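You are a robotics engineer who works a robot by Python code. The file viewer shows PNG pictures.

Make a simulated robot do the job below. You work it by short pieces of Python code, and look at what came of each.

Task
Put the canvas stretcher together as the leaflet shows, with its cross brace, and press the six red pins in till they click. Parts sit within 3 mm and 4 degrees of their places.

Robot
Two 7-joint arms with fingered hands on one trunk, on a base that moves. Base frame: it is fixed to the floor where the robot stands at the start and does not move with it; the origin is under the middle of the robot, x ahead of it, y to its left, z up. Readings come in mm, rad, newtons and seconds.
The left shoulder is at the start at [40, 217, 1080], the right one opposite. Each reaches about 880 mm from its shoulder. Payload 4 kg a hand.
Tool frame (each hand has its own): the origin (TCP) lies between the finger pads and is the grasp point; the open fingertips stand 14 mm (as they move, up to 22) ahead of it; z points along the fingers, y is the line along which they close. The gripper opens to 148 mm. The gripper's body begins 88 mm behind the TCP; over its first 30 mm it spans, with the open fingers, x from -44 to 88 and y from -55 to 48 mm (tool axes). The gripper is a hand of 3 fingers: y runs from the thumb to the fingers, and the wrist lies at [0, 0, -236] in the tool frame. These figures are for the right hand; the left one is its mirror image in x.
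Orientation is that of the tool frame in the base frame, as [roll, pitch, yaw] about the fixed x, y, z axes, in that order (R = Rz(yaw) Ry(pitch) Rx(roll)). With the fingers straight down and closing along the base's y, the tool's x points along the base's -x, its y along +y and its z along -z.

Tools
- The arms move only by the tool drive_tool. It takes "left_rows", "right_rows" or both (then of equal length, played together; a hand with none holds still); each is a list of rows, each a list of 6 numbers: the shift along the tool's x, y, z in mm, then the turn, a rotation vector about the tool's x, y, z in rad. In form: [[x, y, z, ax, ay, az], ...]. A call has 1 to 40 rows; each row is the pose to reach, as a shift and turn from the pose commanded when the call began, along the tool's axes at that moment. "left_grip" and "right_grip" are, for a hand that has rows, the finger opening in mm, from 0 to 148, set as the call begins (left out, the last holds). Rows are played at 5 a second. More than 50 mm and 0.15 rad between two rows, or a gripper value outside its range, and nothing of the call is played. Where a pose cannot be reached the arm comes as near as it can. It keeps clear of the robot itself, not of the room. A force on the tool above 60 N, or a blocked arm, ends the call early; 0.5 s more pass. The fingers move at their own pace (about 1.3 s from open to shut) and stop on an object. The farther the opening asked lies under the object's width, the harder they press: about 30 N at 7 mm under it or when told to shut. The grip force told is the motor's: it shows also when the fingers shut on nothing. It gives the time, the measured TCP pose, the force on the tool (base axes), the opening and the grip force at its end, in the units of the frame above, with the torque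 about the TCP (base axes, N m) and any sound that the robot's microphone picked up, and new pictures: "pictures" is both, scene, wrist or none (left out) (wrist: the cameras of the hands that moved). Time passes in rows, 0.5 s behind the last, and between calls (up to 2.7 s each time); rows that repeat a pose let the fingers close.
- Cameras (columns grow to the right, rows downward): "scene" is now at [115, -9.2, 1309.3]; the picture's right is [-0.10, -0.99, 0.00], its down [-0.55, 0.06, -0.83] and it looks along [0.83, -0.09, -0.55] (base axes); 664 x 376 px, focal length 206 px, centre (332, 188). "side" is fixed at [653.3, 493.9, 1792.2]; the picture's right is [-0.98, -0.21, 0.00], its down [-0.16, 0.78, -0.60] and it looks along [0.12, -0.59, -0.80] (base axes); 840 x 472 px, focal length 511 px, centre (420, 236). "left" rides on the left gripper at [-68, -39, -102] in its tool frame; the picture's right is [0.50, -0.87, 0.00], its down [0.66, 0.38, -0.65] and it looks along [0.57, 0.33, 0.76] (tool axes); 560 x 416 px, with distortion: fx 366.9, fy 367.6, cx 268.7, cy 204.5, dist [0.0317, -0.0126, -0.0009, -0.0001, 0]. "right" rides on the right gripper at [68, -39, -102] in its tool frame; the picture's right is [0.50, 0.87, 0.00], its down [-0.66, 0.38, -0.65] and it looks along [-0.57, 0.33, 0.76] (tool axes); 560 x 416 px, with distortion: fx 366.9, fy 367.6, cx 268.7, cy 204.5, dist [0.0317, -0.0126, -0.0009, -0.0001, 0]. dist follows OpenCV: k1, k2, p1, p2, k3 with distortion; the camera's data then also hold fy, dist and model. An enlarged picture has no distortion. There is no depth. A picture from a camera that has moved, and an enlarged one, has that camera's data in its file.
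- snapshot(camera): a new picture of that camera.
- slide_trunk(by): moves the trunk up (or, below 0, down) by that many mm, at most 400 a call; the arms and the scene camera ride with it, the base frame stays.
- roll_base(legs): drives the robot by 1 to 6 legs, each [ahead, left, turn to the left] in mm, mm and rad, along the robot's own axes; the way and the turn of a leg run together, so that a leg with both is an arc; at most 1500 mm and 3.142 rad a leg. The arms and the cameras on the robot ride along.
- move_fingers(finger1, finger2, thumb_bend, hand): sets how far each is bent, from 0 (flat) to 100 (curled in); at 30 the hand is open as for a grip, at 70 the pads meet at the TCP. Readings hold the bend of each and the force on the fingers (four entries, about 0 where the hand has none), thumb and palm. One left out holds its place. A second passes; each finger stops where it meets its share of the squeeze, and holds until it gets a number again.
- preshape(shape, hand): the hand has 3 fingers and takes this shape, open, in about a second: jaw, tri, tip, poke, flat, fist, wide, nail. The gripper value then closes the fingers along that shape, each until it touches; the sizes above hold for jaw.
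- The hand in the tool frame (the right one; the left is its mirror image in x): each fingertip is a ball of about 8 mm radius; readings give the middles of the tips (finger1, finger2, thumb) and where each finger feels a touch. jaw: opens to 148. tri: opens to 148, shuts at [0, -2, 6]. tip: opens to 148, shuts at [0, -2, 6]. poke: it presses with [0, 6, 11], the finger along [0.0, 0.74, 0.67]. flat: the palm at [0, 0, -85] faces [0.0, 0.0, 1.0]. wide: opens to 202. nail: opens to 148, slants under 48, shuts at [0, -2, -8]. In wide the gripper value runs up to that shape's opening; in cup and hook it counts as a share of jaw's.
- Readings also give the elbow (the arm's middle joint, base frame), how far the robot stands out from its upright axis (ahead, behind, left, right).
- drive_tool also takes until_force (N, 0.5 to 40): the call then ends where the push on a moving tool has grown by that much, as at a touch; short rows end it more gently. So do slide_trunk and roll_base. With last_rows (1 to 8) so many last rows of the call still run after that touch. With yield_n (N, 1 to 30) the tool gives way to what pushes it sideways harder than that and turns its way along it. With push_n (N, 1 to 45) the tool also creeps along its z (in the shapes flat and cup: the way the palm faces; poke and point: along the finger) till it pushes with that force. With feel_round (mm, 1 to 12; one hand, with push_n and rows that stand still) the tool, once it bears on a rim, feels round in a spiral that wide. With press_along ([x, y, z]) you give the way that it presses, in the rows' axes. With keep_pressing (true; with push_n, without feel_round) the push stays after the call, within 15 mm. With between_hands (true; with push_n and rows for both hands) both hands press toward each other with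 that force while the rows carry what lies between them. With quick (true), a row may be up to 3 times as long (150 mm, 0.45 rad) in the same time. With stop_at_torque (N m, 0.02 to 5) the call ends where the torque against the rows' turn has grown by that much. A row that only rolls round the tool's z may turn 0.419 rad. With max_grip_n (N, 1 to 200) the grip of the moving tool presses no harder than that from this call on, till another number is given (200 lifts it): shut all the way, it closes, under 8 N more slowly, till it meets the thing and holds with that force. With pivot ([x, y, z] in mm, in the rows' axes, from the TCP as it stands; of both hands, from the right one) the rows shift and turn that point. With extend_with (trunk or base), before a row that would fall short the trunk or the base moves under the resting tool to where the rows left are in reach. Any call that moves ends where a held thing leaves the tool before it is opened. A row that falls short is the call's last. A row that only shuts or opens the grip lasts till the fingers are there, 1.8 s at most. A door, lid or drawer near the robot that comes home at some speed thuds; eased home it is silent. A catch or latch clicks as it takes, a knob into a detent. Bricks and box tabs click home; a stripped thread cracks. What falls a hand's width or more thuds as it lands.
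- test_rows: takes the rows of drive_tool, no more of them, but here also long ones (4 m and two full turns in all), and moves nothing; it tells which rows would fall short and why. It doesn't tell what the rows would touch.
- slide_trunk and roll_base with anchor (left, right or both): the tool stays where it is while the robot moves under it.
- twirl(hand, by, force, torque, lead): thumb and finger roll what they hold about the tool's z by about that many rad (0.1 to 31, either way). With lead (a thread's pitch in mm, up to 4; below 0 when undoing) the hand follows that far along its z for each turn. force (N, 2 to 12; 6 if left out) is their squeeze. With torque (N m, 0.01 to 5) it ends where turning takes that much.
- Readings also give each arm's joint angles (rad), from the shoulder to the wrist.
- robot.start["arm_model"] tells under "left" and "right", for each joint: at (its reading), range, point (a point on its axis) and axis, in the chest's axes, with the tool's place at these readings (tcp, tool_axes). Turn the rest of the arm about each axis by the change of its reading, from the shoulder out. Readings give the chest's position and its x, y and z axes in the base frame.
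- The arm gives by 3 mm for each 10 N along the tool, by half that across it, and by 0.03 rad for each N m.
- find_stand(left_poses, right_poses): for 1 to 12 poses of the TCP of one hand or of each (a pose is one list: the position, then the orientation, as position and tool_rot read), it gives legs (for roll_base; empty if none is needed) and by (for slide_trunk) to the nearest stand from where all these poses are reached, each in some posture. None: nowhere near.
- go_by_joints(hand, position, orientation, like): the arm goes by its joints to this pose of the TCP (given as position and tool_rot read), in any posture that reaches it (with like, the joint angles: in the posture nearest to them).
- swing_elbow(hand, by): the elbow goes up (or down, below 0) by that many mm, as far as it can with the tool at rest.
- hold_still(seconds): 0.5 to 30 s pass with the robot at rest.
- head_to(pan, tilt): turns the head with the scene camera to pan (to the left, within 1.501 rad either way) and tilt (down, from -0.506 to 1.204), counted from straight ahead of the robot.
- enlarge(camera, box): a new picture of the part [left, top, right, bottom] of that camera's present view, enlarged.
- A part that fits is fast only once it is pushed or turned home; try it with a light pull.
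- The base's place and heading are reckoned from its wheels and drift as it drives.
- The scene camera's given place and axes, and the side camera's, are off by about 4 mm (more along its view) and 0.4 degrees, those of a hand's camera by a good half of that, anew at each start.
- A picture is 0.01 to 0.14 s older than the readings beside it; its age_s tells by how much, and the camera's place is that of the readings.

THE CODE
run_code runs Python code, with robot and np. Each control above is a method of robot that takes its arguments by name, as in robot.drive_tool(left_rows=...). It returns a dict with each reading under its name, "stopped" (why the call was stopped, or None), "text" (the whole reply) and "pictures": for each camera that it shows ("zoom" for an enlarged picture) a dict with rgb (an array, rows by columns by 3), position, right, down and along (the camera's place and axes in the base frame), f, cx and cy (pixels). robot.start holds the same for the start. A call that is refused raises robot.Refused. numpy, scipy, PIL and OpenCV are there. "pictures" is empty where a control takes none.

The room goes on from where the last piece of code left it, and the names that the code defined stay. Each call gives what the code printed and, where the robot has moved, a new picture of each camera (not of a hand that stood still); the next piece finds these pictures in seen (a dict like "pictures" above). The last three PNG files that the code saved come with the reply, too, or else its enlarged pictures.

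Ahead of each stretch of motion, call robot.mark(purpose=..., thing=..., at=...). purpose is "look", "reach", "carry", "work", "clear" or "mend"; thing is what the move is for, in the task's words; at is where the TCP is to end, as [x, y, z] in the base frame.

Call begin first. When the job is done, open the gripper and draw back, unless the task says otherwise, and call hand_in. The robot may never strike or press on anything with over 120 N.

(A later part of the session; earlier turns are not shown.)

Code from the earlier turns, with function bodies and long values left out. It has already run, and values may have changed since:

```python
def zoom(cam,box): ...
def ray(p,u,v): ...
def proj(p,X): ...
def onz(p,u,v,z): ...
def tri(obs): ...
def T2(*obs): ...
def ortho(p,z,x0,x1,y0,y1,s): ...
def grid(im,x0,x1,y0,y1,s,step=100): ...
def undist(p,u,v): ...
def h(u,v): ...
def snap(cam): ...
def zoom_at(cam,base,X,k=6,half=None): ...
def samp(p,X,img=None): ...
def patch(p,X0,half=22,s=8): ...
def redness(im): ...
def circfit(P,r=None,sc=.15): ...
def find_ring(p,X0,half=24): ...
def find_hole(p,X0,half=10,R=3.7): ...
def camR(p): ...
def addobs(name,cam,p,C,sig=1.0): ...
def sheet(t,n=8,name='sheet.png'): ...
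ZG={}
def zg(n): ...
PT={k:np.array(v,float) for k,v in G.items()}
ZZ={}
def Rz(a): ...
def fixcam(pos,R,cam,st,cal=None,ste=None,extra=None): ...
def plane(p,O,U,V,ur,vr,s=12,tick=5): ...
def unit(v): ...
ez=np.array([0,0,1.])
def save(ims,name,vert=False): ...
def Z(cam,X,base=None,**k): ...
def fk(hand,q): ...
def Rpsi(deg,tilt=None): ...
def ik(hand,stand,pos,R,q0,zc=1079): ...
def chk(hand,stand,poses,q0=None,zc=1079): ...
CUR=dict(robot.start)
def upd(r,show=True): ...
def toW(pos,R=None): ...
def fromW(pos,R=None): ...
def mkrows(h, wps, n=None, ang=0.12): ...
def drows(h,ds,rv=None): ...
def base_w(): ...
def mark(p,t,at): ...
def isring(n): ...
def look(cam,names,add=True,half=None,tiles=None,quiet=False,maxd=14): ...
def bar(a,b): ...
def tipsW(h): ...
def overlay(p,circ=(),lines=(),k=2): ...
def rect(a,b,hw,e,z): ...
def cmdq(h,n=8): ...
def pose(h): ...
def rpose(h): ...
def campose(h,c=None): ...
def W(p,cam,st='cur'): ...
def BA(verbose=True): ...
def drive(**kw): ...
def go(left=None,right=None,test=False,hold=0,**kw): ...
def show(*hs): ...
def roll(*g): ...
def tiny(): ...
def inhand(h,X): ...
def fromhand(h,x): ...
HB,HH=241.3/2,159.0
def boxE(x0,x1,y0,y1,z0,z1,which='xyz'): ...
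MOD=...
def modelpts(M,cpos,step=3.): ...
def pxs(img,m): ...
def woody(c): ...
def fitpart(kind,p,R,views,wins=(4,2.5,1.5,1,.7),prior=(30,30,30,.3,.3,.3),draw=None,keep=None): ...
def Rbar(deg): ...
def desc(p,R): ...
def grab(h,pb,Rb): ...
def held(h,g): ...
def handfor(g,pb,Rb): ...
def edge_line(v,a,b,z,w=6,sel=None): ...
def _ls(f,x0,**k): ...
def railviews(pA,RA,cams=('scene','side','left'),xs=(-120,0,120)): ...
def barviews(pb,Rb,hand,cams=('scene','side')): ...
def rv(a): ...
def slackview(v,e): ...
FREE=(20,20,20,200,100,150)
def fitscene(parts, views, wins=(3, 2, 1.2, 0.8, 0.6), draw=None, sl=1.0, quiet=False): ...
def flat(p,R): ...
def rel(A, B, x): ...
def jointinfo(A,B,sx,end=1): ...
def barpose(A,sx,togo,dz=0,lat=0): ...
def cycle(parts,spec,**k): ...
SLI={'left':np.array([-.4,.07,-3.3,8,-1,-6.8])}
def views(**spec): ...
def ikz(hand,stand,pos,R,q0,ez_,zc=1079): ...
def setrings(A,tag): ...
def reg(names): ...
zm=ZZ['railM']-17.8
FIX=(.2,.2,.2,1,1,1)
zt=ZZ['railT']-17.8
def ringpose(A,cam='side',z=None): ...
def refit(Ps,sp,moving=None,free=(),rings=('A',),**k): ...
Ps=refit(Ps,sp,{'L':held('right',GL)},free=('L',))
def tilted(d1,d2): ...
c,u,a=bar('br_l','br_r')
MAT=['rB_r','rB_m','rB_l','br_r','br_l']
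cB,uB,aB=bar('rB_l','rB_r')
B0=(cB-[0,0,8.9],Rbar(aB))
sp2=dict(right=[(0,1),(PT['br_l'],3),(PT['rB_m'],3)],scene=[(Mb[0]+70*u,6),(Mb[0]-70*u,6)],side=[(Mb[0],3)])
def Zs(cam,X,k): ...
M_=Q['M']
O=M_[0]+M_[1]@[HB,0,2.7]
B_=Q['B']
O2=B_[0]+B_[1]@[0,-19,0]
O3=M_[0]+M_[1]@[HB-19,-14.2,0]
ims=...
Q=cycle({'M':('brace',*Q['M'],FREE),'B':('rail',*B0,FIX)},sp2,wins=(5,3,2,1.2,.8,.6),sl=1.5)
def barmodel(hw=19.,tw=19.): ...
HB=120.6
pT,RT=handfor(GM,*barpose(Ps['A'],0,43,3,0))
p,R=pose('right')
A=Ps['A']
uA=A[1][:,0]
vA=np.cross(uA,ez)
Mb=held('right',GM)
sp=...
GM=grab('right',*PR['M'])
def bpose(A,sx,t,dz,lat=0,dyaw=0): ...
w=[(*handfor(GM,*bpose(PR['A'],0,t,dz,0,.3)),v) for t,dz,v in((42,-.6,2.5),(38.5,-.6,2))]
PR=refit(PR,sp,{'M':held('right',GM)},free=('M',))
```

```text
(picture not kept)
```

```python
A_before=PR['A']
mark('work','cross brace',pose('right')[0]+38.6*vA)
r=drive(right_rows=drows('right',[d*vA-.25*uA for d in(2,5,8)]))
PR=refit(PR,sp,{'M':(PR['M'][0]+8*vA,PR['M'][1])},free=('M',),quiet=True); hj=jointinfo(PR['A'],PR['M'],0); dA=(PR['A'][0]-A_before[0])@vA; print('rail moved',dA)
if abs(dA)<.7 and hj[1]<32:
    go(right=[(pose('right')[0]+(hj[1]-.3)*vA-hj[0]*uA*.7,None,5)])
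    PR=refit(PR,sp,{'M':(PR['M'][0]+(hj[1]-.3)*vA,PR['M'][1])},free=('M',)); hj=jointinfo(PR['A'],PR['M'],0); jointinfo(PR['A'],PR['L'],HH); print(rel(PR['A'],PR['M'],[-HB,0,0]))
show('right'); tiny()
```

```text
t 89.9 stopped None ["right joints allow a turn about the tool's z of: [2.618, -4.014]"]
  joint: along rail -0.50  to go 30.18  height -0.31 | square err 0.24 deg, roll -0.17, pitch -0.18
rail moved -0.11236598374966755
t 91.6 stopped None ["right joints allow a turn about the tool's z of: [2.443, -4.014]"]
inl 0.99 {('right', 'A'): 360, ('right', 'L'): 53, ('right', 'M'): 176, ('scene', 'A'): 644, ('scene', 'L'): 282, ('scene', 'M'): 411, ('side', 'A'): 643, ('side', 'L'): 404, ('side', 'M'): 438}
  slack right [ 0.14  1.73  0.93 -6.67  3.51 -2.57]
  slack scene [ 0.03 -0.08  0.02  0.12 -0.01  0.07]
  slack side [-0.06 -0.36 -0.23  0.24  0.06 -0.01]
  A c [ 731.1  -393.74  858.66] yaw 92.36 pitch(+x end up) -0.02 roll(+y side up) -0.09
  L c [ 604.19 -240.33  858.48] yaw 2.59 pitch(+x end up) -0.00 roll(+y side up) -0.13
  M c [ 610.13 -397.58  858.4 ] yaw 2.03 pitch(+x end up) -0.07 roll(+y side up) -0.12
  joint: along rail 0.44  to go 0.43  height -0.40 | square err -0.33 deg, roll -0.10, pitch -0.15
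  joint: along rail -0.01  to go -0.12  height -0.14 | square err 0.23 deg, roll -0.11, pitch -0.09
[  1.84 241.62   0.24]
right [ 612.23 -392.34  865.32] psi 92.77 tilt [-7.88 18.87] | read-cmd [ 0.29 -0.37  0.18] [-4.83  3.82 -1.1 ] F [-0.8, -0.1, 1.5] T [0.03, 0.04, -0.01] gap 30.6 6.3 
   tips [[22.1, 13.4, 4.8], [-21.1, 13.0, 5.0], [0.0, -26.9, 4.8]] ff [2.6, 3.0, 0.1, 0.1, 6.0, 0.1] q [1.716, 2.072, -1.538, 1.696, -2.367, 2.175, 0.792]
at 92 s; pictures: scene, right, side, t.png
```

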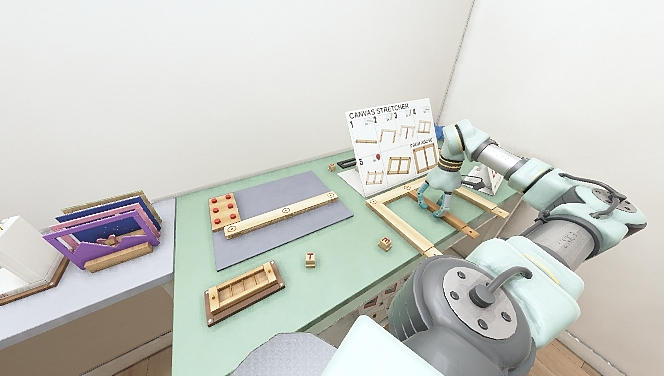

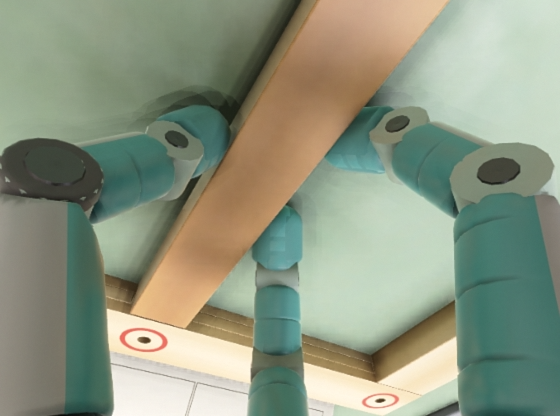

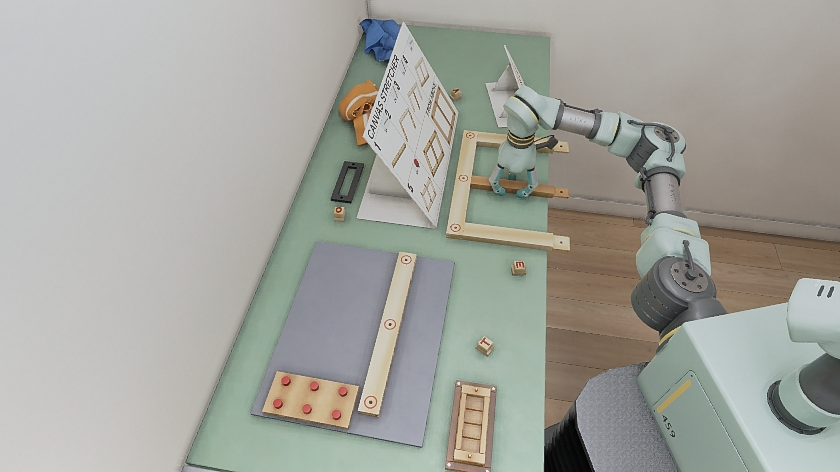

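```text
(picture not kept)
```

```python
GM=grab('right',*PR['M'])
pT,RT=handfor(GM,PR['M'][0]+.5*vA-1.7*uA,Rz(np.radians(.6))@PR['M'][1])
mark('work','cross brace',pT)
go(right=[(pT,RT,2)])
mark('clear','cross brace',pT+[0,0,50])
r=upd(robot.move_fingers(finger1=53,finger2=53,thumb_bend=56.5,hand='right'))
PR=refit(PR,sp); hj=jointinfo(PR['A'],PR['M'],0); print(rel(PR['A'],PR['M'],[-HB,0,0])); show('right')
qr=CUR['right_joint angles']; bw=base_w(); LS=(bw[0],bw[1],np.degrees(bw[2]))
q=chk('right',LS,[([815,42,874],121.2),([620,20,960],121.2),([570,120,1000],146)],qr)
q=chk('right',(135,-420,2.4),[([455,-420,1000],122.4),([455,-405,866],122.4),([515,-405,866],122.4)],q)
q=chk('left',(135,-420,2.4),[([720,-330,930],180),([728,-380,883],180)],CUR['left_joint angles'])
tiny()
```

```text
t 92.3 stopped None ["right joints allow a turn about the tool's z of: [2.443, -4.014]"]
t 93.4 stopped None []
inl 0.99 {('right', 'A'): 369, ('right', 'L'): 64, ('right', 'M'): 193, ('scene', 'A'): 630, ('scene', 'L'): 281, ('scene', 'M'): 423, ('side', 'A'): 643, ('side', 'L'): 404, ('side', 'M'): 439}
  slack right [ 0.2   1.16  0.58 -6.08  4.8  -3.36]
  slack scene [ 0.05 -0.04 -0.05  0.31 -0.25  0.09]
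  slack side [-0.1  -0.25 -0.22  0.25  0.04 -0.01]
  A c [ 731.56 -393.54  858.74] yaw 92.42 pitch(+x end up) -0.01 roll(+y side up) -0.06
  L c [ 604.19 -240.14  858.56] yaw 2.59 pitch(+x end up) -0.00 roll(+y side up) -0.11
  M c [ 611.29 -399.31  858.41] yaw 2.62 pitch(+x end up) -0.02 roll(+y side up) -0.11
  joint: along rail -0.25  to go -0.19  height -0.37 | square err 0.20 deg, roll -0.10, pitch -0.09
[ -1.11 241.01  -0.01]
right [ 612.75 -394.    865.32] psi 93.37 tilt [-8.07 18.79] | read-cmd [-0.23  0.69  0.48] [-2.87  3.89 -4.59] F [-0.4, 0.6, 0.4] T [-0.01, -0.02, -0.02] gap 49.1 0.4 
   tips [[34.0, 19.5, 6.3], [-34.8, 19.0, 6.5], [-1.0, -33.5, 6.5]] ff [0.0, 0.0, 0.0, 0.1, 0.2, 0.1] q [1.712, 2.07, -1.536, 1.688, -2.363, 2.169, 0.778]
right (np.float64(218.5451574314929), np.float64(180.87931612860632), np.float64(23.70341441397685)) [815, 42, 874] 121.2 err 0.0 1.70 1.03 -1.67 1.69 -2.12 1.92 1.48 elbow [ 656.78 -188.15 1105.83]
right (np.float64(218.5451574314929), np.float64(180.87931612860632), np.float64(23.70341441397685)) [620, 20, 960] 121.2 err 0.0 2.04 1.23 -1.64 2.40 -1.91 2.12 1.90 elbow [ 599.69 -254.04 1145.67]
right (np.float64(218.5451574314929), np.float64(180.87931612860632), np.float64(23.70341441397685)) [570, 120, 1000] 146 err 0.0 2.09 0.86 -1.54 2.40 -1.67 1.96 1.92 elbow [ 652.9  -145.59 1211.08]
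right (135, -420, 2.4) [455, -420, 1000] 122.4 err 0.0 2.02 0.28 -1.51 2.10 -1.67 1.82 2.29 elbow [ 508.77 -694.07 1239.88]
right (135, -420, 2.4) [455, -405, 866] 122.4 err 0.0 1.67 0.22 -1.59 2.19 -2.07 1.83 2.45 elbow [ 547.59 -668.17 1115.65]
right (135, -420, 2.4) [515, -405, 866] 122.4 err 0.0 1.70 0.25 -1.66 2.01 -2.02 1.77 2.24 elbow [ 544.81 -681.58 1126.94]
left (135, -420, 2.4) [720, -330, 930] 180 err 0.0 1.80 0.22 -1.73 1.15 -1.94 1.91 0.25 elbow [ 518.2  -136.94 1158.55]
left (135, -420, 2.4) [728, -380, 883] 180 err 0.0 1.72 0.09 -1.76 1.03 -1.92 1.82 0.31 elbow [ 528.72 -184.6  1130.88]
at 93 s; pictures: scene, right, side, t.png
```

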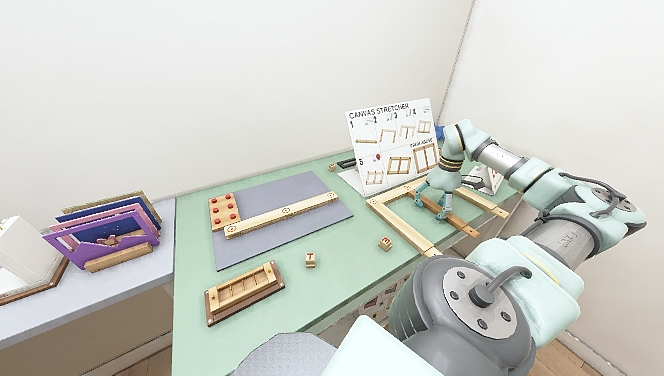

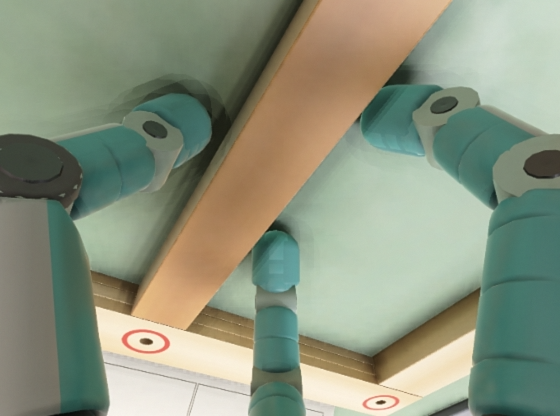

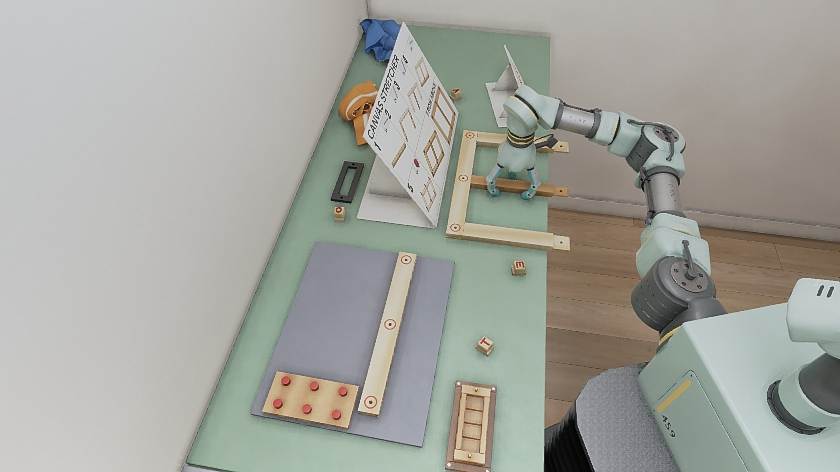

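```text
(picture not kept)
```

```python
Ps.update(PR)
c,u,a=bar('rB_l','rB_r'); n=np.cross(ez,u); tgt=c-10*n; psi=a+30; p,R=pose('right')
mark('reach','second rail',[tgt[0],tgt[1],874.4])
go(right=[(p+[0,0,25],R,12),(p+[8,35,65],Rpsi(96),30),([700,-160,945],Rpsi(106),42),([tgt[0]-20,tgt[1]-30,930],Rpsi(psi-3),40),([tgt[0],tgt[1],902],Rpsi(psi),20)]); 
show('right')
B0=(c-[0,0,8.9],Rbar(a))
spB=dict(right=[(0,1)],scene=[(B0[0]+90*u,6),(B0[0]-90*u,6)],side=[(B0[0],2.8)])
Q=cycle({'B':('rail',*B0,FIX)},spB,sl=2); print({k:np.round(v-PT[k],1)[:2].tolist() for k,v in look('scene',MAT[:3],quiet=True,add=False).items()})
print((tipsW('right')+fitscene.slack['right'][:3]-c)@n)
spF=dict(scene=[(Ps['A'][0]-120*vA+100*uA,5),(Ps['A'][0]-120*vA-100*uA,5)],side=[(Ps['A'][0]-120*vA,2.6)])
tiny()
```

```text
t 97.5 stopped None ["right joints allow a turn about the tool's z of: [1.92, -4.538]"]
right [821.41  40.36 902.  ] psi 121.15 tilt [-0.  0.] | read-cmd [ 0.04 -0.91  0.6 ] [-1.56  3.73  0.59] F [-0.1, -0.3, 0.0] T [-0.02, -0.03, 0.04] gap 49.0 0.0 
   tips [[34.0, 19.5, 6.3], [-34.8, 19.0, 6.5], [-1.0, -33.5, 6.5]] ff [0.0, 0.0, 0.0, 0.0, 0.0, 0.1] q [1.487, 0.988, -1.246, 1.658, -2.443, 2.311, 1.246]
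inl 1.00 {('right', 'B'): 212, ('scene', 'B'): 716, ('side', 'B'): 375}
  slack right [ 0.62 -0.07  0.72 -2.8   0.74  0.19]
  slack scene [ 1.11  0.07 -0.33 -0.5   0.56 -0.39]
  slack side [ 0.02 -0.34 -0.26  0.03  0.05  0.02]
  B c [811.36  40.18 866.58] yaw 91.16 pitch(+x end up) 0.01 roll(+y side up) -0.02
{'rB_r': [0.1, 0.2], 'rB_m': [0.1, 0.2], 'rB_l': [0.1, 0.2]}
[ 28.57 -31.26 -28.24]
at 97 s; pictures: scene, right, side, t.png
```

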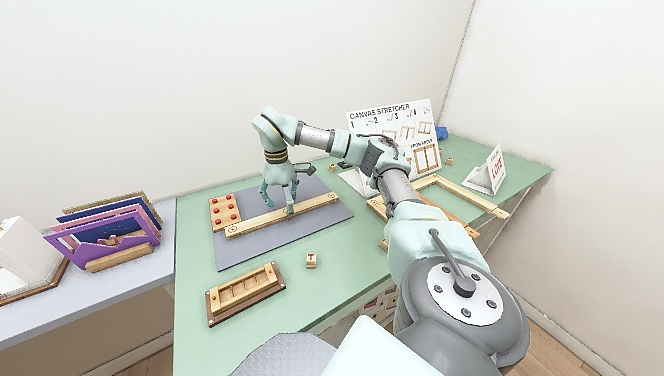

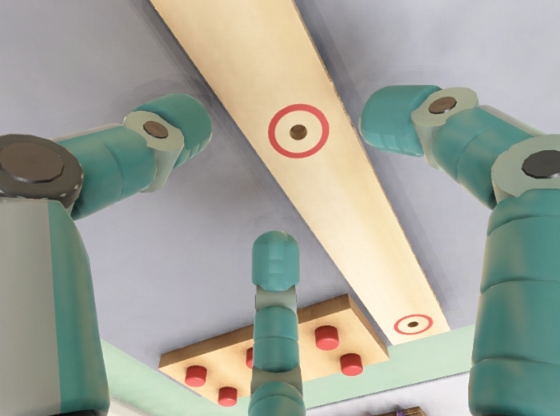

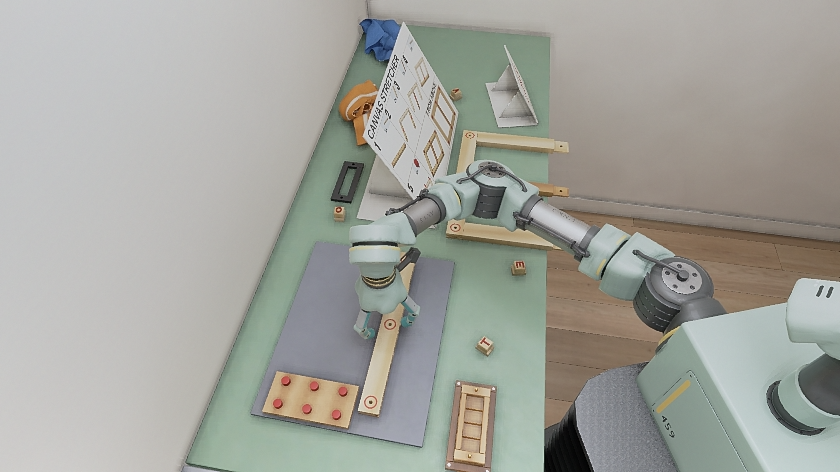

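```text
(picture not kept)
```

```python
p,R=pose('right')
go(right=[([p[0]-1,p[1],p[2]-4],R,3),([p[0]-1.5,p[1],zm+16.0],R,9)],right_grip=68)
r=upd(robot.move_fingers(finger1=57,finger2=57.5,thumb_bend=57.5,hand='right')); show('right')
spB=dict(right=[(0,1),(PT['rB_l'],3)],scene=[(B0[0]+90*u,6),(B0[0]-90*u,6)],side=[(B0[0],2.8)])
Q=cycle({'B':('rail',*ringpose(B0),FREE)},spB,wins=(5,3,2,1.2,.8,.6),sl=1.5); GB=grab('right',*Q['B']); print(GB[0], [rel(Q['B'],(t,np.eye(3)),[0,0,0]) for t in tipsW('right')]); tiny()
```

```text
t 99.1 stopped None ["right joints allow a turn about the tool's z of: [1.92, -4.538]"]
t 100.4 stopped None []
right [819.91  40.36 873.64] psi 121.15 tilt [-0.  0.] | read-cmd [-0.63  1.42  1.76] [-1.23  5.1   3.59] F [-0.7, 0.0, 1.7] T [-0.05, 0.03, 0.04] gap 41.9 3.5 
   tips [[29.9, 17.0, 6.8], [-27.8, 15.7, 5.9], [0.0, -30.6, 7.0]] ff [4.6, 0.9, 0.0, 0.0, 2.6, 0.1] q [1.407, 0.988, -1.223, 1.676, -2.443, 2.246, 1.292]
inl 0.99 {('right', 'B'): 312, ('scene', 'B'): 684, ('side', 'B'): 352}
  slack right [ 0.28  1.95  1.5  -2.37 -0.68  0.56]
  slack scene [ 0.26 -0.01 -0.04 -0.14 -0.19 -0.68]
  slack side [-0.33 -0.48 -0.11 -0.08  0.12 -0.02]
  B c [809.65  40.59 867.26] yaw 90.96 pitch(+x end up) 0.04 roll(+y side up) -0.11
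[8.67 5.5  6.38] [array([-0.73, 24.14, -0.37]), array([ 27.16, -26.39,   0.41]), array([-26.84, -25.64,  -0.65])]
at 100 s; pictures: scene, right, side, t.png
```

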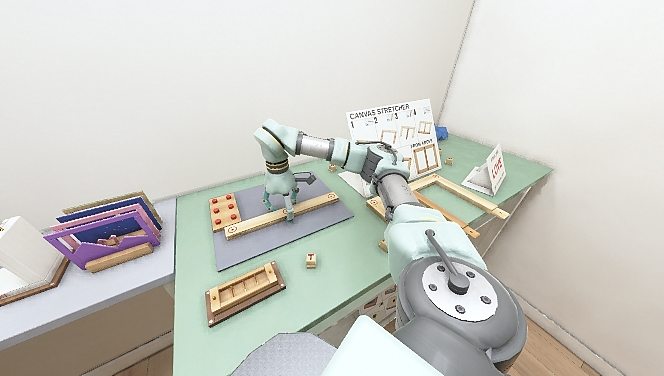

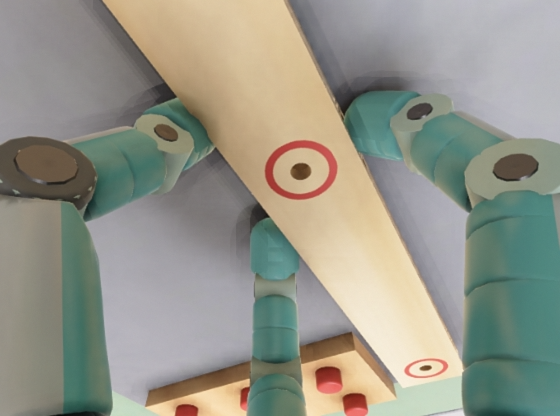

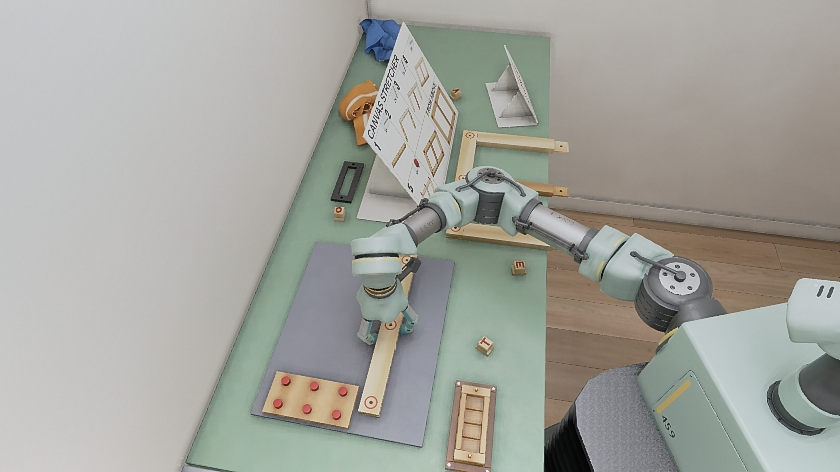

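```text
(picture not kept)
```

```python
p,R=pose('right'); bx,by,bh=base_w(); car=np.array([bx,by,0])+Rz(bh)@[335,-50,0]; car[2]=1000
mark('carry','second rail',car)
go(right=[(p+[0,0,14],R,5)]); show('right')
Q=cycle({'B':('rail',*held('right',GB),FREE)},spB,wins=(5,3,2,1.2,.8,.6),sl=1.5); GB=grab('right',*Q['B']); print(GB[0])
ok=abs(Q['B'][1][2,0])<.02 and abs(Q['B'][1][2,1])<.06 and GB[0][2]<9.5 and min(CUR['right_finger forces'][i] for i in(0,1,4))>1.2
if ok:
    go(right=[(p+[-25,5,62],R,24),(car+[70,-45,-18],Rpsi(136),36),(car,Rpsi(np.degrees(bh)+120),30)]); show('right')
    Bh=held('right',GB); Q=cycle({'B':('rail',*Bh,FREE)},dict(right=[(0,1)],scene=[(Bh[0],3)],side=[(Bh[0],2)]),wins=(5,3,2,1.2,.8,.6),sl=1.5); GB=grab('right',*Q['B']); print(GB[0])
tiny()
```

```text
t 101.5 stopped None ["right joints allow a turn about the tool's z of: [1.92, -4.538]"]
right [819.91  40.36 887.64] psi 121.15 tilt [-0.  0.] | read-cmd [ 0.87  1.4  -0.14] [-0.89  6.47  2.58] F [0.1, -0.2, -1.1] T [-0.02, -0.03, 0.0] gap 41.4 3.5 
   tips [[29.9, 17.0, 6.8], [-29.1, 15.4, 5.8], [-0.1, -31.8, 8.4]] ff [3.7, 1.4, 0.0, 0.0, 1.9, 0.1] q [1.447, 0.986, -1.234, 1.669, -2.442, 2.276, 1.276]
inl 0.99 {('right', 'B'): 313, ('scene', 'B'): 676, ('side', 'B'): 401}
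  slack right [ 1.    2.02  1.03 -3.35 -1.81 -1.43]
  slack scene [ 0.05 -0.06 -0.15 -0.38 -0.16 -0.56]
  slack side [-0.3  -0.45 -0.01 -0.09  0.16 -0.03]
  B c [810.89  40.76 880.3 ] yaw 89.65 pitch(+x end up) 0.50 roll(+y side up) 0.52
[7.51 5.   7.34]
t 105.6 stopped None ["right joints allow a turn about the tool's z of: [1.222, -5.061]"]
right [ 545.38  269.77 1000.  ] psi 143.70 tilt [-0.  0.] | read-cmd [ 2.29  1.27 -0.6 ] [-8.58  1.83  2.01] F [-0.1, 0.3, -1.4] T [-0.02, 0.01, 0.01] gap 41.6 3.4 
   tips [[29.9, 17.0, 6.8], [-29.1, 15.4, 5.8], [0.2, -31.2, 7.0]] ff [3.6, 1.6, 0.0, 0.1, 1.9, 0.0] q [1.695, 0.295, -1.121, 2.108, -2.173, 2.484, 1.974]
inl 1.00 {('right', 'B'): 203, ('scene', 'B'): 206, ('side', 'B'): 74}
  slack right [ 2.53  2.06  0.14 -3.4  -1.62  3.45]
  slack scene [-0.31 -0.44 -0.06 -0.36  0.55 -0.38]
  slack side [-0.32 -0.07  0.02 -0.03  0.1  -0.03]
  B c [539.34 266.64 991.66] yaw 112.28 pitch(+x end up) 0.56 roll(+y side up) 0.85
[6.1  3.02 8.34]
at 106 s; pictures: scene, right, side, t.png
```

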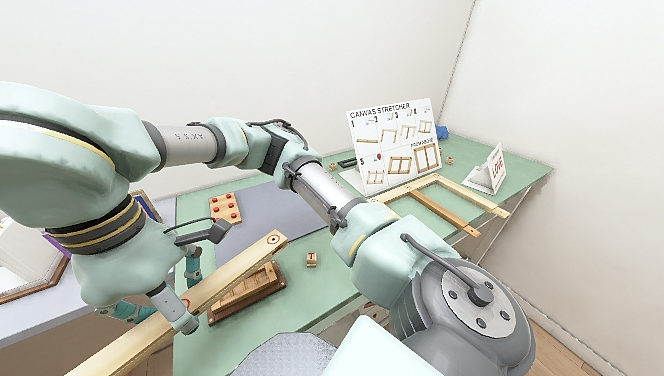

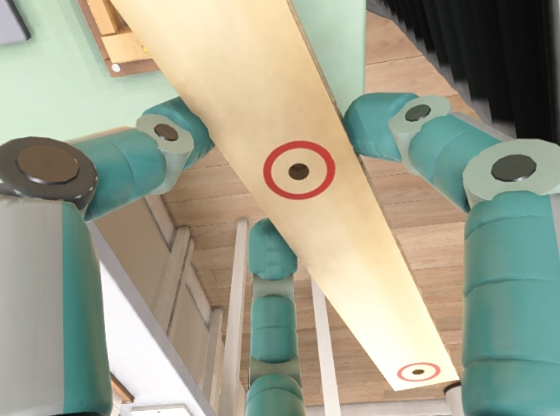

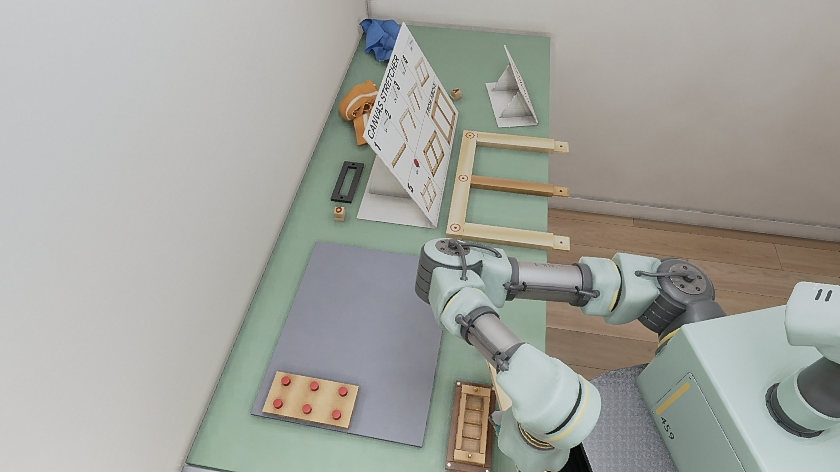

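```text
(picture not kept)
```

```python
Ps['R']=(np.array([617.6,-558.7,zt+8.9]),Rbar(3.35))
Ps=refit({k:Ps[k] for k in 'ALMR'},dict(side=[(Ps['A'][0]-120*vA,2.6),(Ps['R'][0],4)],scene=[(Ps['A'][0]-120*vA-60*uA,4)]),wins=(4,3,2,1.2,.8,.6))
for k,sx in(('L',HH),('M',0),('R',-HH)): jointinfo(Ps['A'],Ps[k],sx); print('    front',rel(Ps['A'],Ps[k],[-HB,0,0])-[sx,0,0])
NA=setrings(Ps['A'],'3'); FH=[]
for k in'LMR':
    n_='f'+k+'_3'; PT[n_]=Ps[k][0]+Ps[k][1]@[-HB,0,3.0]; ZG[n_]='tenT'; FH.append(n_)
for c_ in('scene','side'): print(c_,list(look(c_,NA+FH,quiet=True)))
mark('carry','second rail',[470,-455,1000])
r=roll((135,-420,2.4)); r=upd(robot.head_to(pan=0.0,tilt=0.8))
reg(NA+FH)
for c_ in('scene','right','left'): print(c_,list(look(c_,NA+FH,quiet=True)))
BA(); show(); print(base_w()); tiny()
```

```text
inl 1.00 {('side', 'A'): 537, ('side', 'L'): 271, ('side', 'M'): 545, ('side', 'R'): 568, ('scene', 'A'): 448, ('scene', 'L'): 25, ('scene', 'M'): 273, ('scene', 'R'): 284}
  slack scene [ 0.04  0.14  0.09  0.2  -0.04  0.14]
  slack side [-0.04 -0.14 -0.18  0.27  0.02  0.  ]
  A c [ 731.69 -393.62  858.61] yaw 92.42 pitch(+x end up) -0.02 roll(+y side up) -0.11
  L c [ 604.36 -240.05  858.57] yaw 2.57 pitch(+x end up) -0.00 roll(+y side up) -0.07
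  M c [ 611.35 -399.18  858.52] yaw 2.65 pitch(+x end up) -0.00 roll(+y side up) -0.03
  R c [ 617.2  -558.85  858.54] yaw 3.31 pitch(+x end up) -0.01 roll(+y side up) -0.25
  joint: along rail 0.13  to go 0.15  height 0.00 | square err 0.16 deg, roll -0.05, pitch -0.11
    front [ -0.53 241.35   0.47]
  joint: along rail 0.01  to go -0.13  height -0.10 | square err 0.24 deg, roll -0.02, pitch -0.11
    front [ -0.99 241.07   0.36]
  joint: along rail 0.62  to go 0.77  height -0.15 | square err 0.89 deg, roll -0.23, pitch -0.12
    front [ -3.13 241.94   0.35]
scene ['rA_l3', 'rA_m3', 'rA_r3', 'fM_3', 'fR_3']
side ['rA_l3', 'rA_m3', 'rA_r3', 'fL_3', 'fM_3', 'fR_3']
t 109.5 stopped None []
base [153.7, -443.9, 0.048] chest [155.4, -441.9, 1075.5]
t 111.1 stopped None []
coarse [-10.04   6.57  -2.32] 2
reg 4 [-9.43  7.05 -2.86] {'rA_l3': (0.7, 0.4), 'rA_m3': (0.6, 0.0)} 5
scene ['rA_l3', 'rA_m3', 'fL_3', 'fM_3', 'fR_3']
right ['rA_l3']
left ['fL_3']
cost 20.8 n 166 outl [] stand 4 [-9.69  5.87 -2.23]
scene [ 0.39 -0.78 -1.06  2.5  -0.11 -0.19] +- [0.88 1.25 1.31 0.56 1.7  1.2 ]
side [ 1.1  -0.69 -0.95  2.86 -2.49  2.08] +- [1.33 1.25 2.19 0.49 1.41 1.79]
left [-0.92 -0.23 -1.86  1.36 -1.17  0.31] +- [1.09 1.28 1.93 3.44 3.5  3.55]
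right [-2.57 -0.98  0.63 -0.92 -2.48  0.18] +- [0.7  1.17 1.19 1.23 1.79 1.82]
{'railM': (875.5, 1.5), 'railT': (867.5, 1.5), 'tenM': (869.0, 1.5), 'tenT': (861.1, 1.6)} {'h': 159.15, 'b': 241.58}
right slack [ 0.13 -0.12 -0.   -0.22 -0.21 -0.77] read-cmd [ 0.91  0.75 -0.47]
left slack [-0.3  -0.05  0.07 -0.18  0.71 -0.28] read-cmd [-0.48  0.47 -0.38]
left [ 475.68 -172.44 1049.58] psi 162.34 tilt [0.46 3.81] | read-cmd [-0.48  0.47 -0.38] [-0.82  3.27  0.73] F [0.7, 0.7, 0.3] T [-0.02, -0.01, 0.0] gap 58.5 0.1 
   tips [[-39.0, 23.0, 5.2], [39.0, 23.4, 6.1], [0.2, -37.9, 5.9]] ff [0.0, 0.0, 0.0, 0.0, 0.0, 0.0] q [2.093, 0.939, -1.454, 2.143, -1.868, 2.33, 0.082]
right [ 482.93 -465.44  999.97] psi 123.31 tilt [-4.45  2.95] | read-cmd [ 0.92  0.75 -0.47] [-1.6   0.03 -1.99] F [-0.3, 0.9, -0.6] T [-0.01, -0.01, -0.02] gap 41.6 2.9 
   tips [[29.9, 17.0, 6.8], [-29.1, 15.4, 5.8], [0.2, -31.2, 7.0]] ff [3.5, 1.5, 0.0, 0.1, 1.8, 0.0] q [1.689, 0.297, -1.115, 2.11, -2.173, 2.48, 1.976]
(np.float64(144.00760574119607), np.float64(-437.9308519765087), np.float64(0.045768379596280065))
at 111 s; pictures: scene, right, left, side, t.png
```

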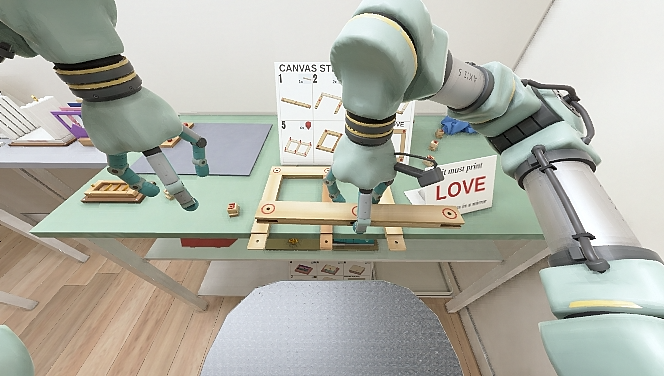

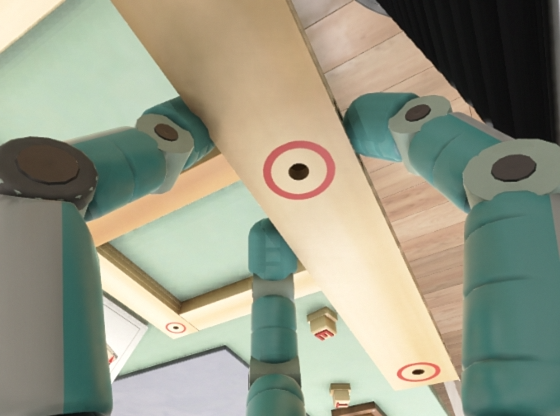

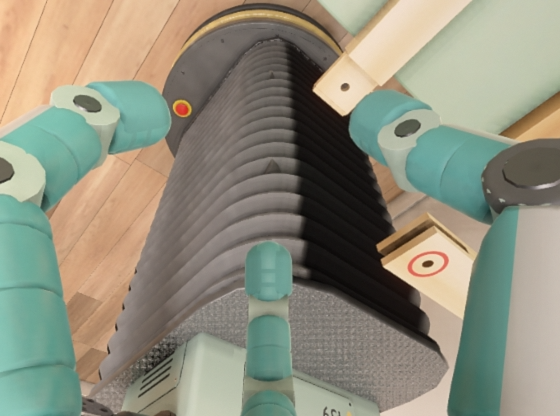

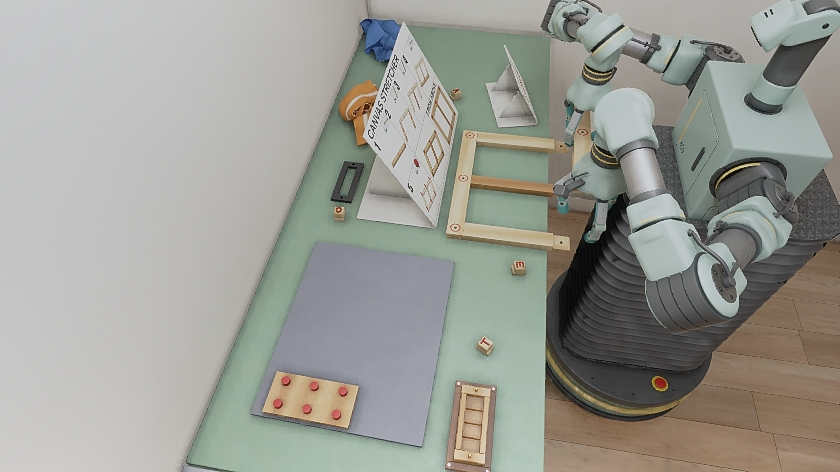

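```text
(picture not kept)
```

```python
zt=ZZ['railT']-17.8; SLI.clear()
spU=dict(side=[(Ps['A'][0]-120*vA,2.6)],scene=[(Ps['L'][0],4),(Ps['M'][0]-60*vA,4)],right=[(0,1)])
Bh=held('right',GB)
Ps=refit({**{k:Ps[k] for k in'ALMR'},'B':Bh},dict(side=[(Ps['A'][0]-120*vA,2.6),(Bh[0],3)],scene=[(Ps['L'][0],4),(Ps['M'][0]-90*vA,3.5),(Bh[0]+100*uA,4),(Bh[0]-100*uA,4)],right=[(0,1)]),free=('B',),wins=(4,3,2,1.2,.8,.6)); GB=grab('right',*Ps['B']); print(GB[0])
A=flat(*Ps['A']); uA=A[1][:,0]; vA=np.cross(uA,ez)
def Bpose(togo,dz=0,lat=-1.0): return A[0]-(2*HB+togo)*vA+lat*uA+[0,0,dz],A[1]
pT,RT=handfor(GB,*Bpose(45,26)); pL=A[0]+25*uA; pL[2]=900
wl=[([560,-230,1000],Rpsi(170),34),(pL+[-12,14,32],Rpsi(180),34),(pL,Rpsi(182),16)]
wr=[(pT+[4,-12,45],RT,16),(pT,RT,12)]
t=go(left=wl,right=wr,test=True); p2,R2=handfor(GB,*Bpose(45,0)); t=go(right=wr+[(p2,R2,10)],test=True); tiny()
```

```text
inl 1.00 {('side', 'A'): 548, ('side', 'L'): 276, ('side', 'M'): 434, ('side', 'R'): 562, ('side', 'B'): 372, ('scene', 'A'): 525, ('scene', 'L'): 601, ('scene', 'M'): 262, ('scene', 'B'): 1166, ('scene', 'R'): 264, ('right', 'A'): 193, ('right', 'L'): 101, ('right', 'M'): 67, ('right', 'B'): 204}
  slack right [ 0.28  1.3   0.29 -3.97 -1.44 -1.49]
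  slack scene [ 0.28  0.19 -0.31  0.6   0.33  0.07]
  slack side [-0.35 -0.51 -0.24  0.14  0.04 -0.07]
  A c [ 731.32 -394.38  858.82] yaw 92.40 pitch(+x end up) -0.00 roll(+y side up) -0.15
  L c [ 604.06 -241.02  858.56] yaw 2.56 pitch(+x end up) -0.01 roll(+y side up) -0.07
  M c [ 611.01 -400.05  858.6 ] yaw 2.63 pitch(+x end up) -0.02 roll(+y side up) -0.08
  R c [ 616.88 -559.89  858.47] yaw 3.28 pitch(+x end up) -0.02 roll(+y side up) -0.16
  B c [ 473.59 -466.31  991.99] yaw 91.56 pitch(+x end up) 0.73 roll(+y side up) 1.06
[8.27 4.36 8.02]
13 rows every row is in reach
left fingertips at the last pose, as now bent (base frame): [[715.0, -336.0, 894.0], [718.0, -414.0, 893.0], [778.0, -372.0, 893.0]]
right fingertips at the last pose, as now bent (base frame): [[431.0, -414.0, 885.0], [480.0, -383.0, 887.0], [482.0, -437.0, 886.0]]
13 rows every row is in reach
right fingertips at the last pose, as now bent (base frame): [[431.0, -414.0, 859.0], [480.0, -383.0, 861.0], [482.0, -437.0, 860.0]]
at 111 s; pictures: scene, side, t.png
```

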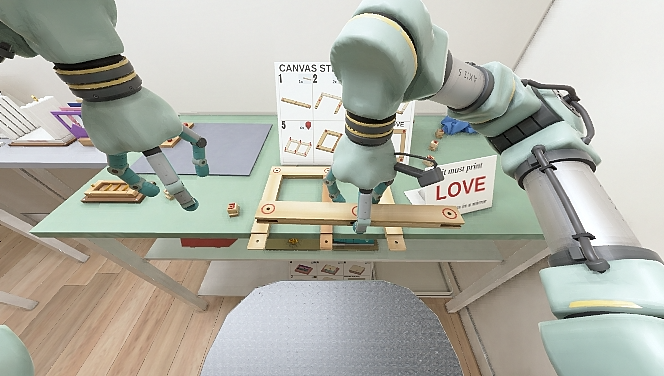

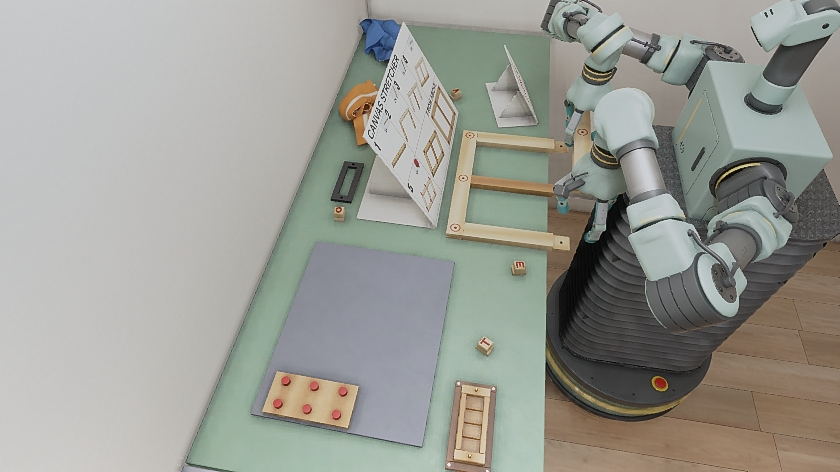

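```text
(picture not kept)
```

```python
mark('carry','second rail',pT)
go(left=wl,right=wr,left_grip=12); 
spJ=dict(right=[(0,1),(A[0]-260*vA+150*uA,3),(A[0]-260*vA,2.5)],left=[(0,1)],scene=[(A[0]-250*vA+130*uA,6),(A[0]-250*vA-130*uA,6),(A[0]-130*vA,2.8)],side=[(A[0]-130*vA,2.6),(A[0]-260*vA+140*uA,6)])
Ps=refit(Ps,spJ,{'B':held('right',GB)},free=('B',),rings=(),wins=(4,3,2,1.2,.8,.6))
def Binfo(Ps):
    B=Ps['B']
    for k,sx in(('L',HH),('M',0),('R',-HH)):
        h=rel(B,Ps[k],[-HB,0,0]); t=rel(B,Ps[k],[-HB-19,0,0])
        print('  %s front: along %.2f  to go %.2f  tenon above slot %.2f (tip %.2f)'%(k,h[0]-sx,-h[1],h[2],t[2]))
    print('  B in A',rel(Ps['A'],B,[0,0,0]),'yaw %.2f'%np.degrees(np.arctan2(*(Ps['A'][1].T@B[1])[[1,0],0])))
Binfo(Ps); show()
p,R=pose('left'); sl=fitscene.slack['left']
mark('work','first rail',[p[0],p[1],881])
zs_=[895,890,886.5,885,884,883,882,881,880,879,878,877,876]
r=drive(left_rows=drows('left',[[0,0,z-p[2]] for z in zs_]),until_force=9); show('left'); tiny()
```

```text
t 115.0 stopped None ["left joints allow a turn about the tool's z of: [3.316, -2.967]", "right joints allow a turn about the tool's z of: [1.222, -5.585]"]
inl 0.99 {('right', 'L'): 275, ('right', 'M'): 127, ('right', 'B'): 404, ('left', 'A'): 181, ('left', 'M'): 58, ('left', 'R'): 229, ('scene', 'L'): 389, ('scene', 'B'): 950, ('scene', 'R'): 403, ('scene', 'A'): 125, ('scene', 'M'): 4, ('side', 'A'): 182, ('side', 'L'): 469, ('side', 'M'): 117, ('side', 'R'): 117, ('side', 'B'): 342}
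  slack left [-1.33 -2.15 -3.47  3.87  7.62  1.42]
  slack right [ 0.28  1.68  0.44 -3.31 -0.97 -6.21]
  slack scene [ 0.45  0.33 -0.36  0.2   0.27  0.5 ]
  slack side [-0.19 -0.21 -0.04  0.09 -0.01  0.  ]
  A c [ 731.77 -394.28  858.76] yaw 92.49 pitch(+x end up) -0.00 roll(+y side up) -0.00
  L c [ 604.12 -240.89  858.54] yaw 2.62 pitch(+x end up) 0.01 roll(+y side up) 0.02
  M c [ 611.09 -399.99  858.64] yaw 2.70 pitch(+x end up) -0.01 roll(+y side up) 0.00
  R c [ 617.04 -559.83  858.56] yaw 3.25 pitch(+x end up) -0.02 roll(+y side up) -0.21
  B c [ 445.41 -407.06  884.91] yaw 92.12 pitch(+x end up) -0.02 roll(+y side up) -0.05
  L front: along 0.14  to go 44.12  tenon above slot -26.38 (tip -26.37)
  M front: along -0.26  to go 45.21  tenon above slot -26.29 (tip -26.27)
  R front: along -2.38  to go 45.27  tenon above slot -26.41 (tip -26.39)
  B in A [ -0.33 286.64  26.18] yaw -0.37
left [ 730.28 -369.4   900.  ] psi 182.00 tilt [-0. -0.] | read-cmd [-2.22 -0.23 -1.4 ] [-0.28  7.59  3.66] F [-0.7, -0.3, -0.3] T [0.0, 0.01, 0.0] gap 12.1 0.1 
   tips [[-11.5, 6.5, 6.4], [11.9, 7.2, 6.1], [-0.3, -13.6, 5.8]] ff [0.0, 0.0, 0.1, 0.1, 0.0, 0.1] q [1.698, 0.173, -1.6, 1.138, -2.105, 1.979, 0.305]
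right [ 454.59 -406.25  892.72] psi 124.14 tilt [14.43 -8.99] | read-cmd [0.49 0.92 0.58] [-2.49  1.82 -5.58] F [-0.3, 0.1, -1.3] T [-0.03, 0.0, -0.01] gap 41.6 4.0 
   tips [[29.9, 17.0, 6.8], [-29.1, 15.4, 5.8], [0.2, -31.2, 7.0]] ff [3.6, 1.4, 0.0, 0.0, 1.9, 0.1] q [1.485, 0.115, -1.288, 2.183, -2.381, 2.367, 2.208]
t 118.1 stopped stopped in row 13 (left hand): the force on the tool changed by as much as was asked; the commanded pose now lies on the row's line, as far along as the tool got ["left joints allow a turn about the tool's z of: [3.316, -2.967]", "stopped in row 13 (left hand): the force on the tool changed by as much as was asked; the commanded pose now lies on the row's line, as far along as the tool got"]
left [ 729.95 -369.35  882.58] psi 182.12 tilt [-0.96 -1.45] | read-cmd [0.02 1.41 0.92] [ 0.47 -1.59  1.54] F [-0.6, 0.1, 3.3] T [0.04, 0.02, -0.02] gap 10.8 0.0 
   tips [[-13.5, 6.8, 5.9], [11.9, 7.2, 6.1], [-0.3, -13.6, 5.8]] ff [1.7, 0.5, 0.1, 0.0, 1.0, 0.1] q [1.67, 0.178, -1.6, 1.148, -2.114, 1.948, 0.326]
at 118 s; pictures: scene, right, left, side, t.png
```

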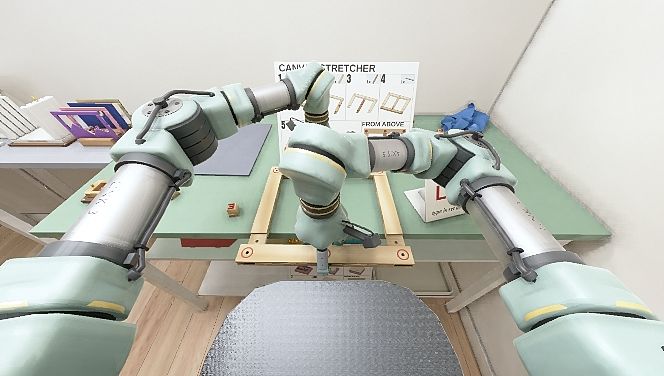

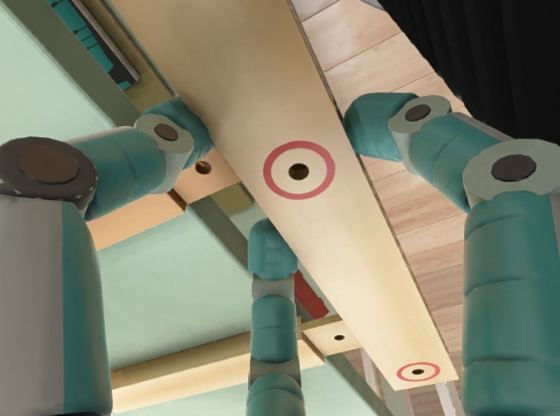

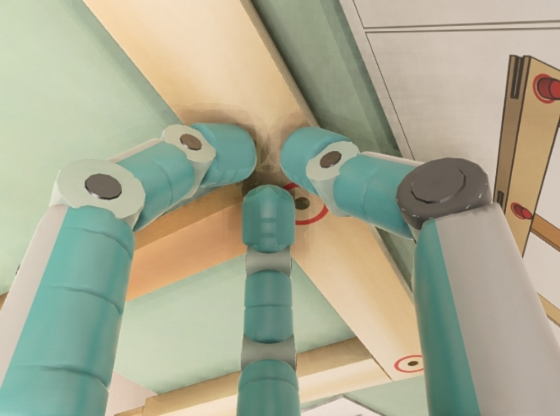

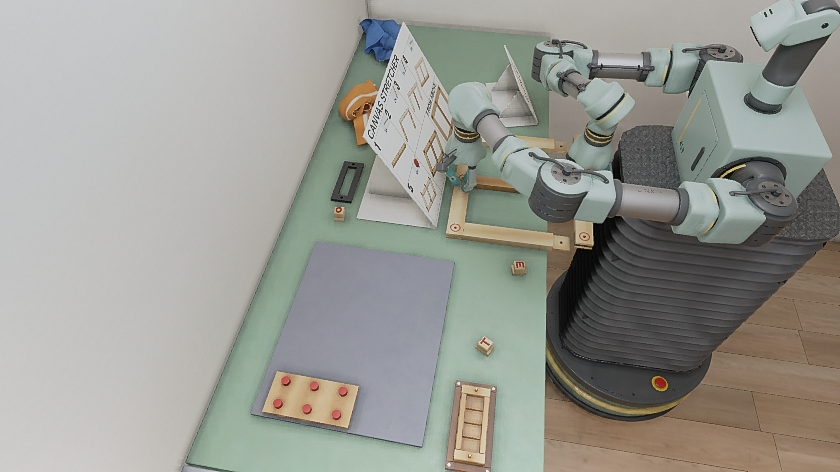

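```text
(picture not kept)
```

```python
GB=grab('right',*Ps['B'])
def fh(k): return Ps[k][0]+Ps[k][1]@[-HB,0,0]
def Btar(togo,dz=0,lat=0):
    u=unit((fh('L')-fh('R'))*[1,1,0]); v=np.cross(u,ez); c=fh('M')-togo*v+lat*u; c[2]=np.mean([fh(k)[2] for k in'LMR'])+dz
    return c,Rz(np.arctan2(u[1],u[0]))
pl,Rl=pose('left')
w=[(*handfor(GB,*Btar(44,4)),8),(*handfor(GB,*Btar(42.5,.2)),3),(*handfor(GB,*Btar(40,.2)),2)]
mark('carry','second rail',w[-1][0])
go(left=[(pl-[0,0,2.8],Rl,1)],right=w); show()
Ps=refit(Ps,spJ,{'B':held('right',GB)},free=('B',),rings=(),sl=2); Binfo(Ps)
save([Z('right',fh('M')-19*vA,k=3)['rgb'],Z('right',fh('L')-19*vA,k=5)['rgb'],Z('side',fh('L')-19*vA,k=10)['rgb']],'a.png')
```

```text
t 120.2 stopped None ["left joints allow a turn about the tool's z of: [3.316, -2.967]", "right joints allow a turn about the tool's z of: [1.047, -5.585]"]
left [ 729.95 -369.35  879.78] psi 182.12 tilt [-0.96 -1.45] | read-cmd [0.51 0.91 3.22] [ 0.51 -2.59  1.54] F [1.7, 0.8, 5.1] T [0.05, -0.05, 0.04] gap 12.9 0.0 
   tips [[-12.0, 7.3, 5.9], [12.4, 6.7, 6.4], [-0.3, -13.6, 5.8]] ff [1.3, 0.7, 0.1, 0.0, 3.3, 0.0] q [1.669, 0.176, -1.6, 1.145, -2.114, 1.944, 0.328]
right [ 459.84 -406.44  866.59] psi 124.34 tilt [13.58 -8.66] | read-cmd [0.74 0.1  0.41] [-2.78  0.93 -9.15] F [1.0, 0.7, -0.8] T [-0.02, 0.0, -0.01] gap 41.6 3.9 
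   tips [[29.9, 17.0, 6.8], [-29.1, 15.4, 5.8], [0.2, -31.2, 7.0]] ff [3.7, 1.6, 0.0, 0.0, 1.9, 0.0] q [1.44, 0.133, -1.34, 2.182, -2.424, 2.325, 2.206]
inl 0.99 {('right', 'L'): 242, ('right', 'M'): 155, ('right', 'B'): 398, ('left', 'A'): 188, ('left', 'M'): 68, ('left', 'R'): 123, ('left', 'B'): 5, ('scene', 'L'): 408, ('scene', 'M'): 5, ('scene', 'B'): 940, ('scene', 'R'): 389, ('scene', 'A'): 110, ('side', 'A'): 214, ('side', 'L'): 470, ('side', 'M'): 91, ('side', 'R'): 147, ('side', 'B'): 358}
  slack left [ 0.39 -2.2   0.29  2.87 -0.23 -1.21]
  slack right [-0.77  1.34  0.62 -4.46 -2.01 -9.94]
  slack scene [ 0.48  0.51 -0.14  0.46  0.9   0.43]
  slack side [-0.38 -0.3  -0.22  0.19 -0.02  0.01]
  A c [ 731.36 -394.14  858.72] yaw 92.40 pitch(+x end up) 0.00 roll(+y side up) 0.06
  L c [ 604.   -240.67  858.57] yaw 2.60 pitch(+x end up) -0.00 roll(+y side up) 0.02
  M c [ 611.03 -399.66  858.6 ] yaw 2.64 pitch(+x end up) 0.00 roll(+y side up) -0.04
  R c [ 617.   -559.6   858.49] yaw 3.25 pitch(+x end up) -0.01 roll(+y side up) -0.18
  B c [ 449.66 -407.46  858.76] yaw 92.11 pitch(+x end up) -0.02 roll(+y side up) 0.01
  L front: along 0.96  to go 39.77  tenon above slot -0.12 (tip -0.13)
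  M front: along 0.73  to go 40.95  tenon above slot -0.16 (tip -0.16)
  R front: along -1.61  to go 41.06  tenon above slot -0.30 (tip -0.30)
  B in A [ -1.51 282.01  -0.24] yaw -0.29
at 120 s; pictures: scene, right, side, a.png
```

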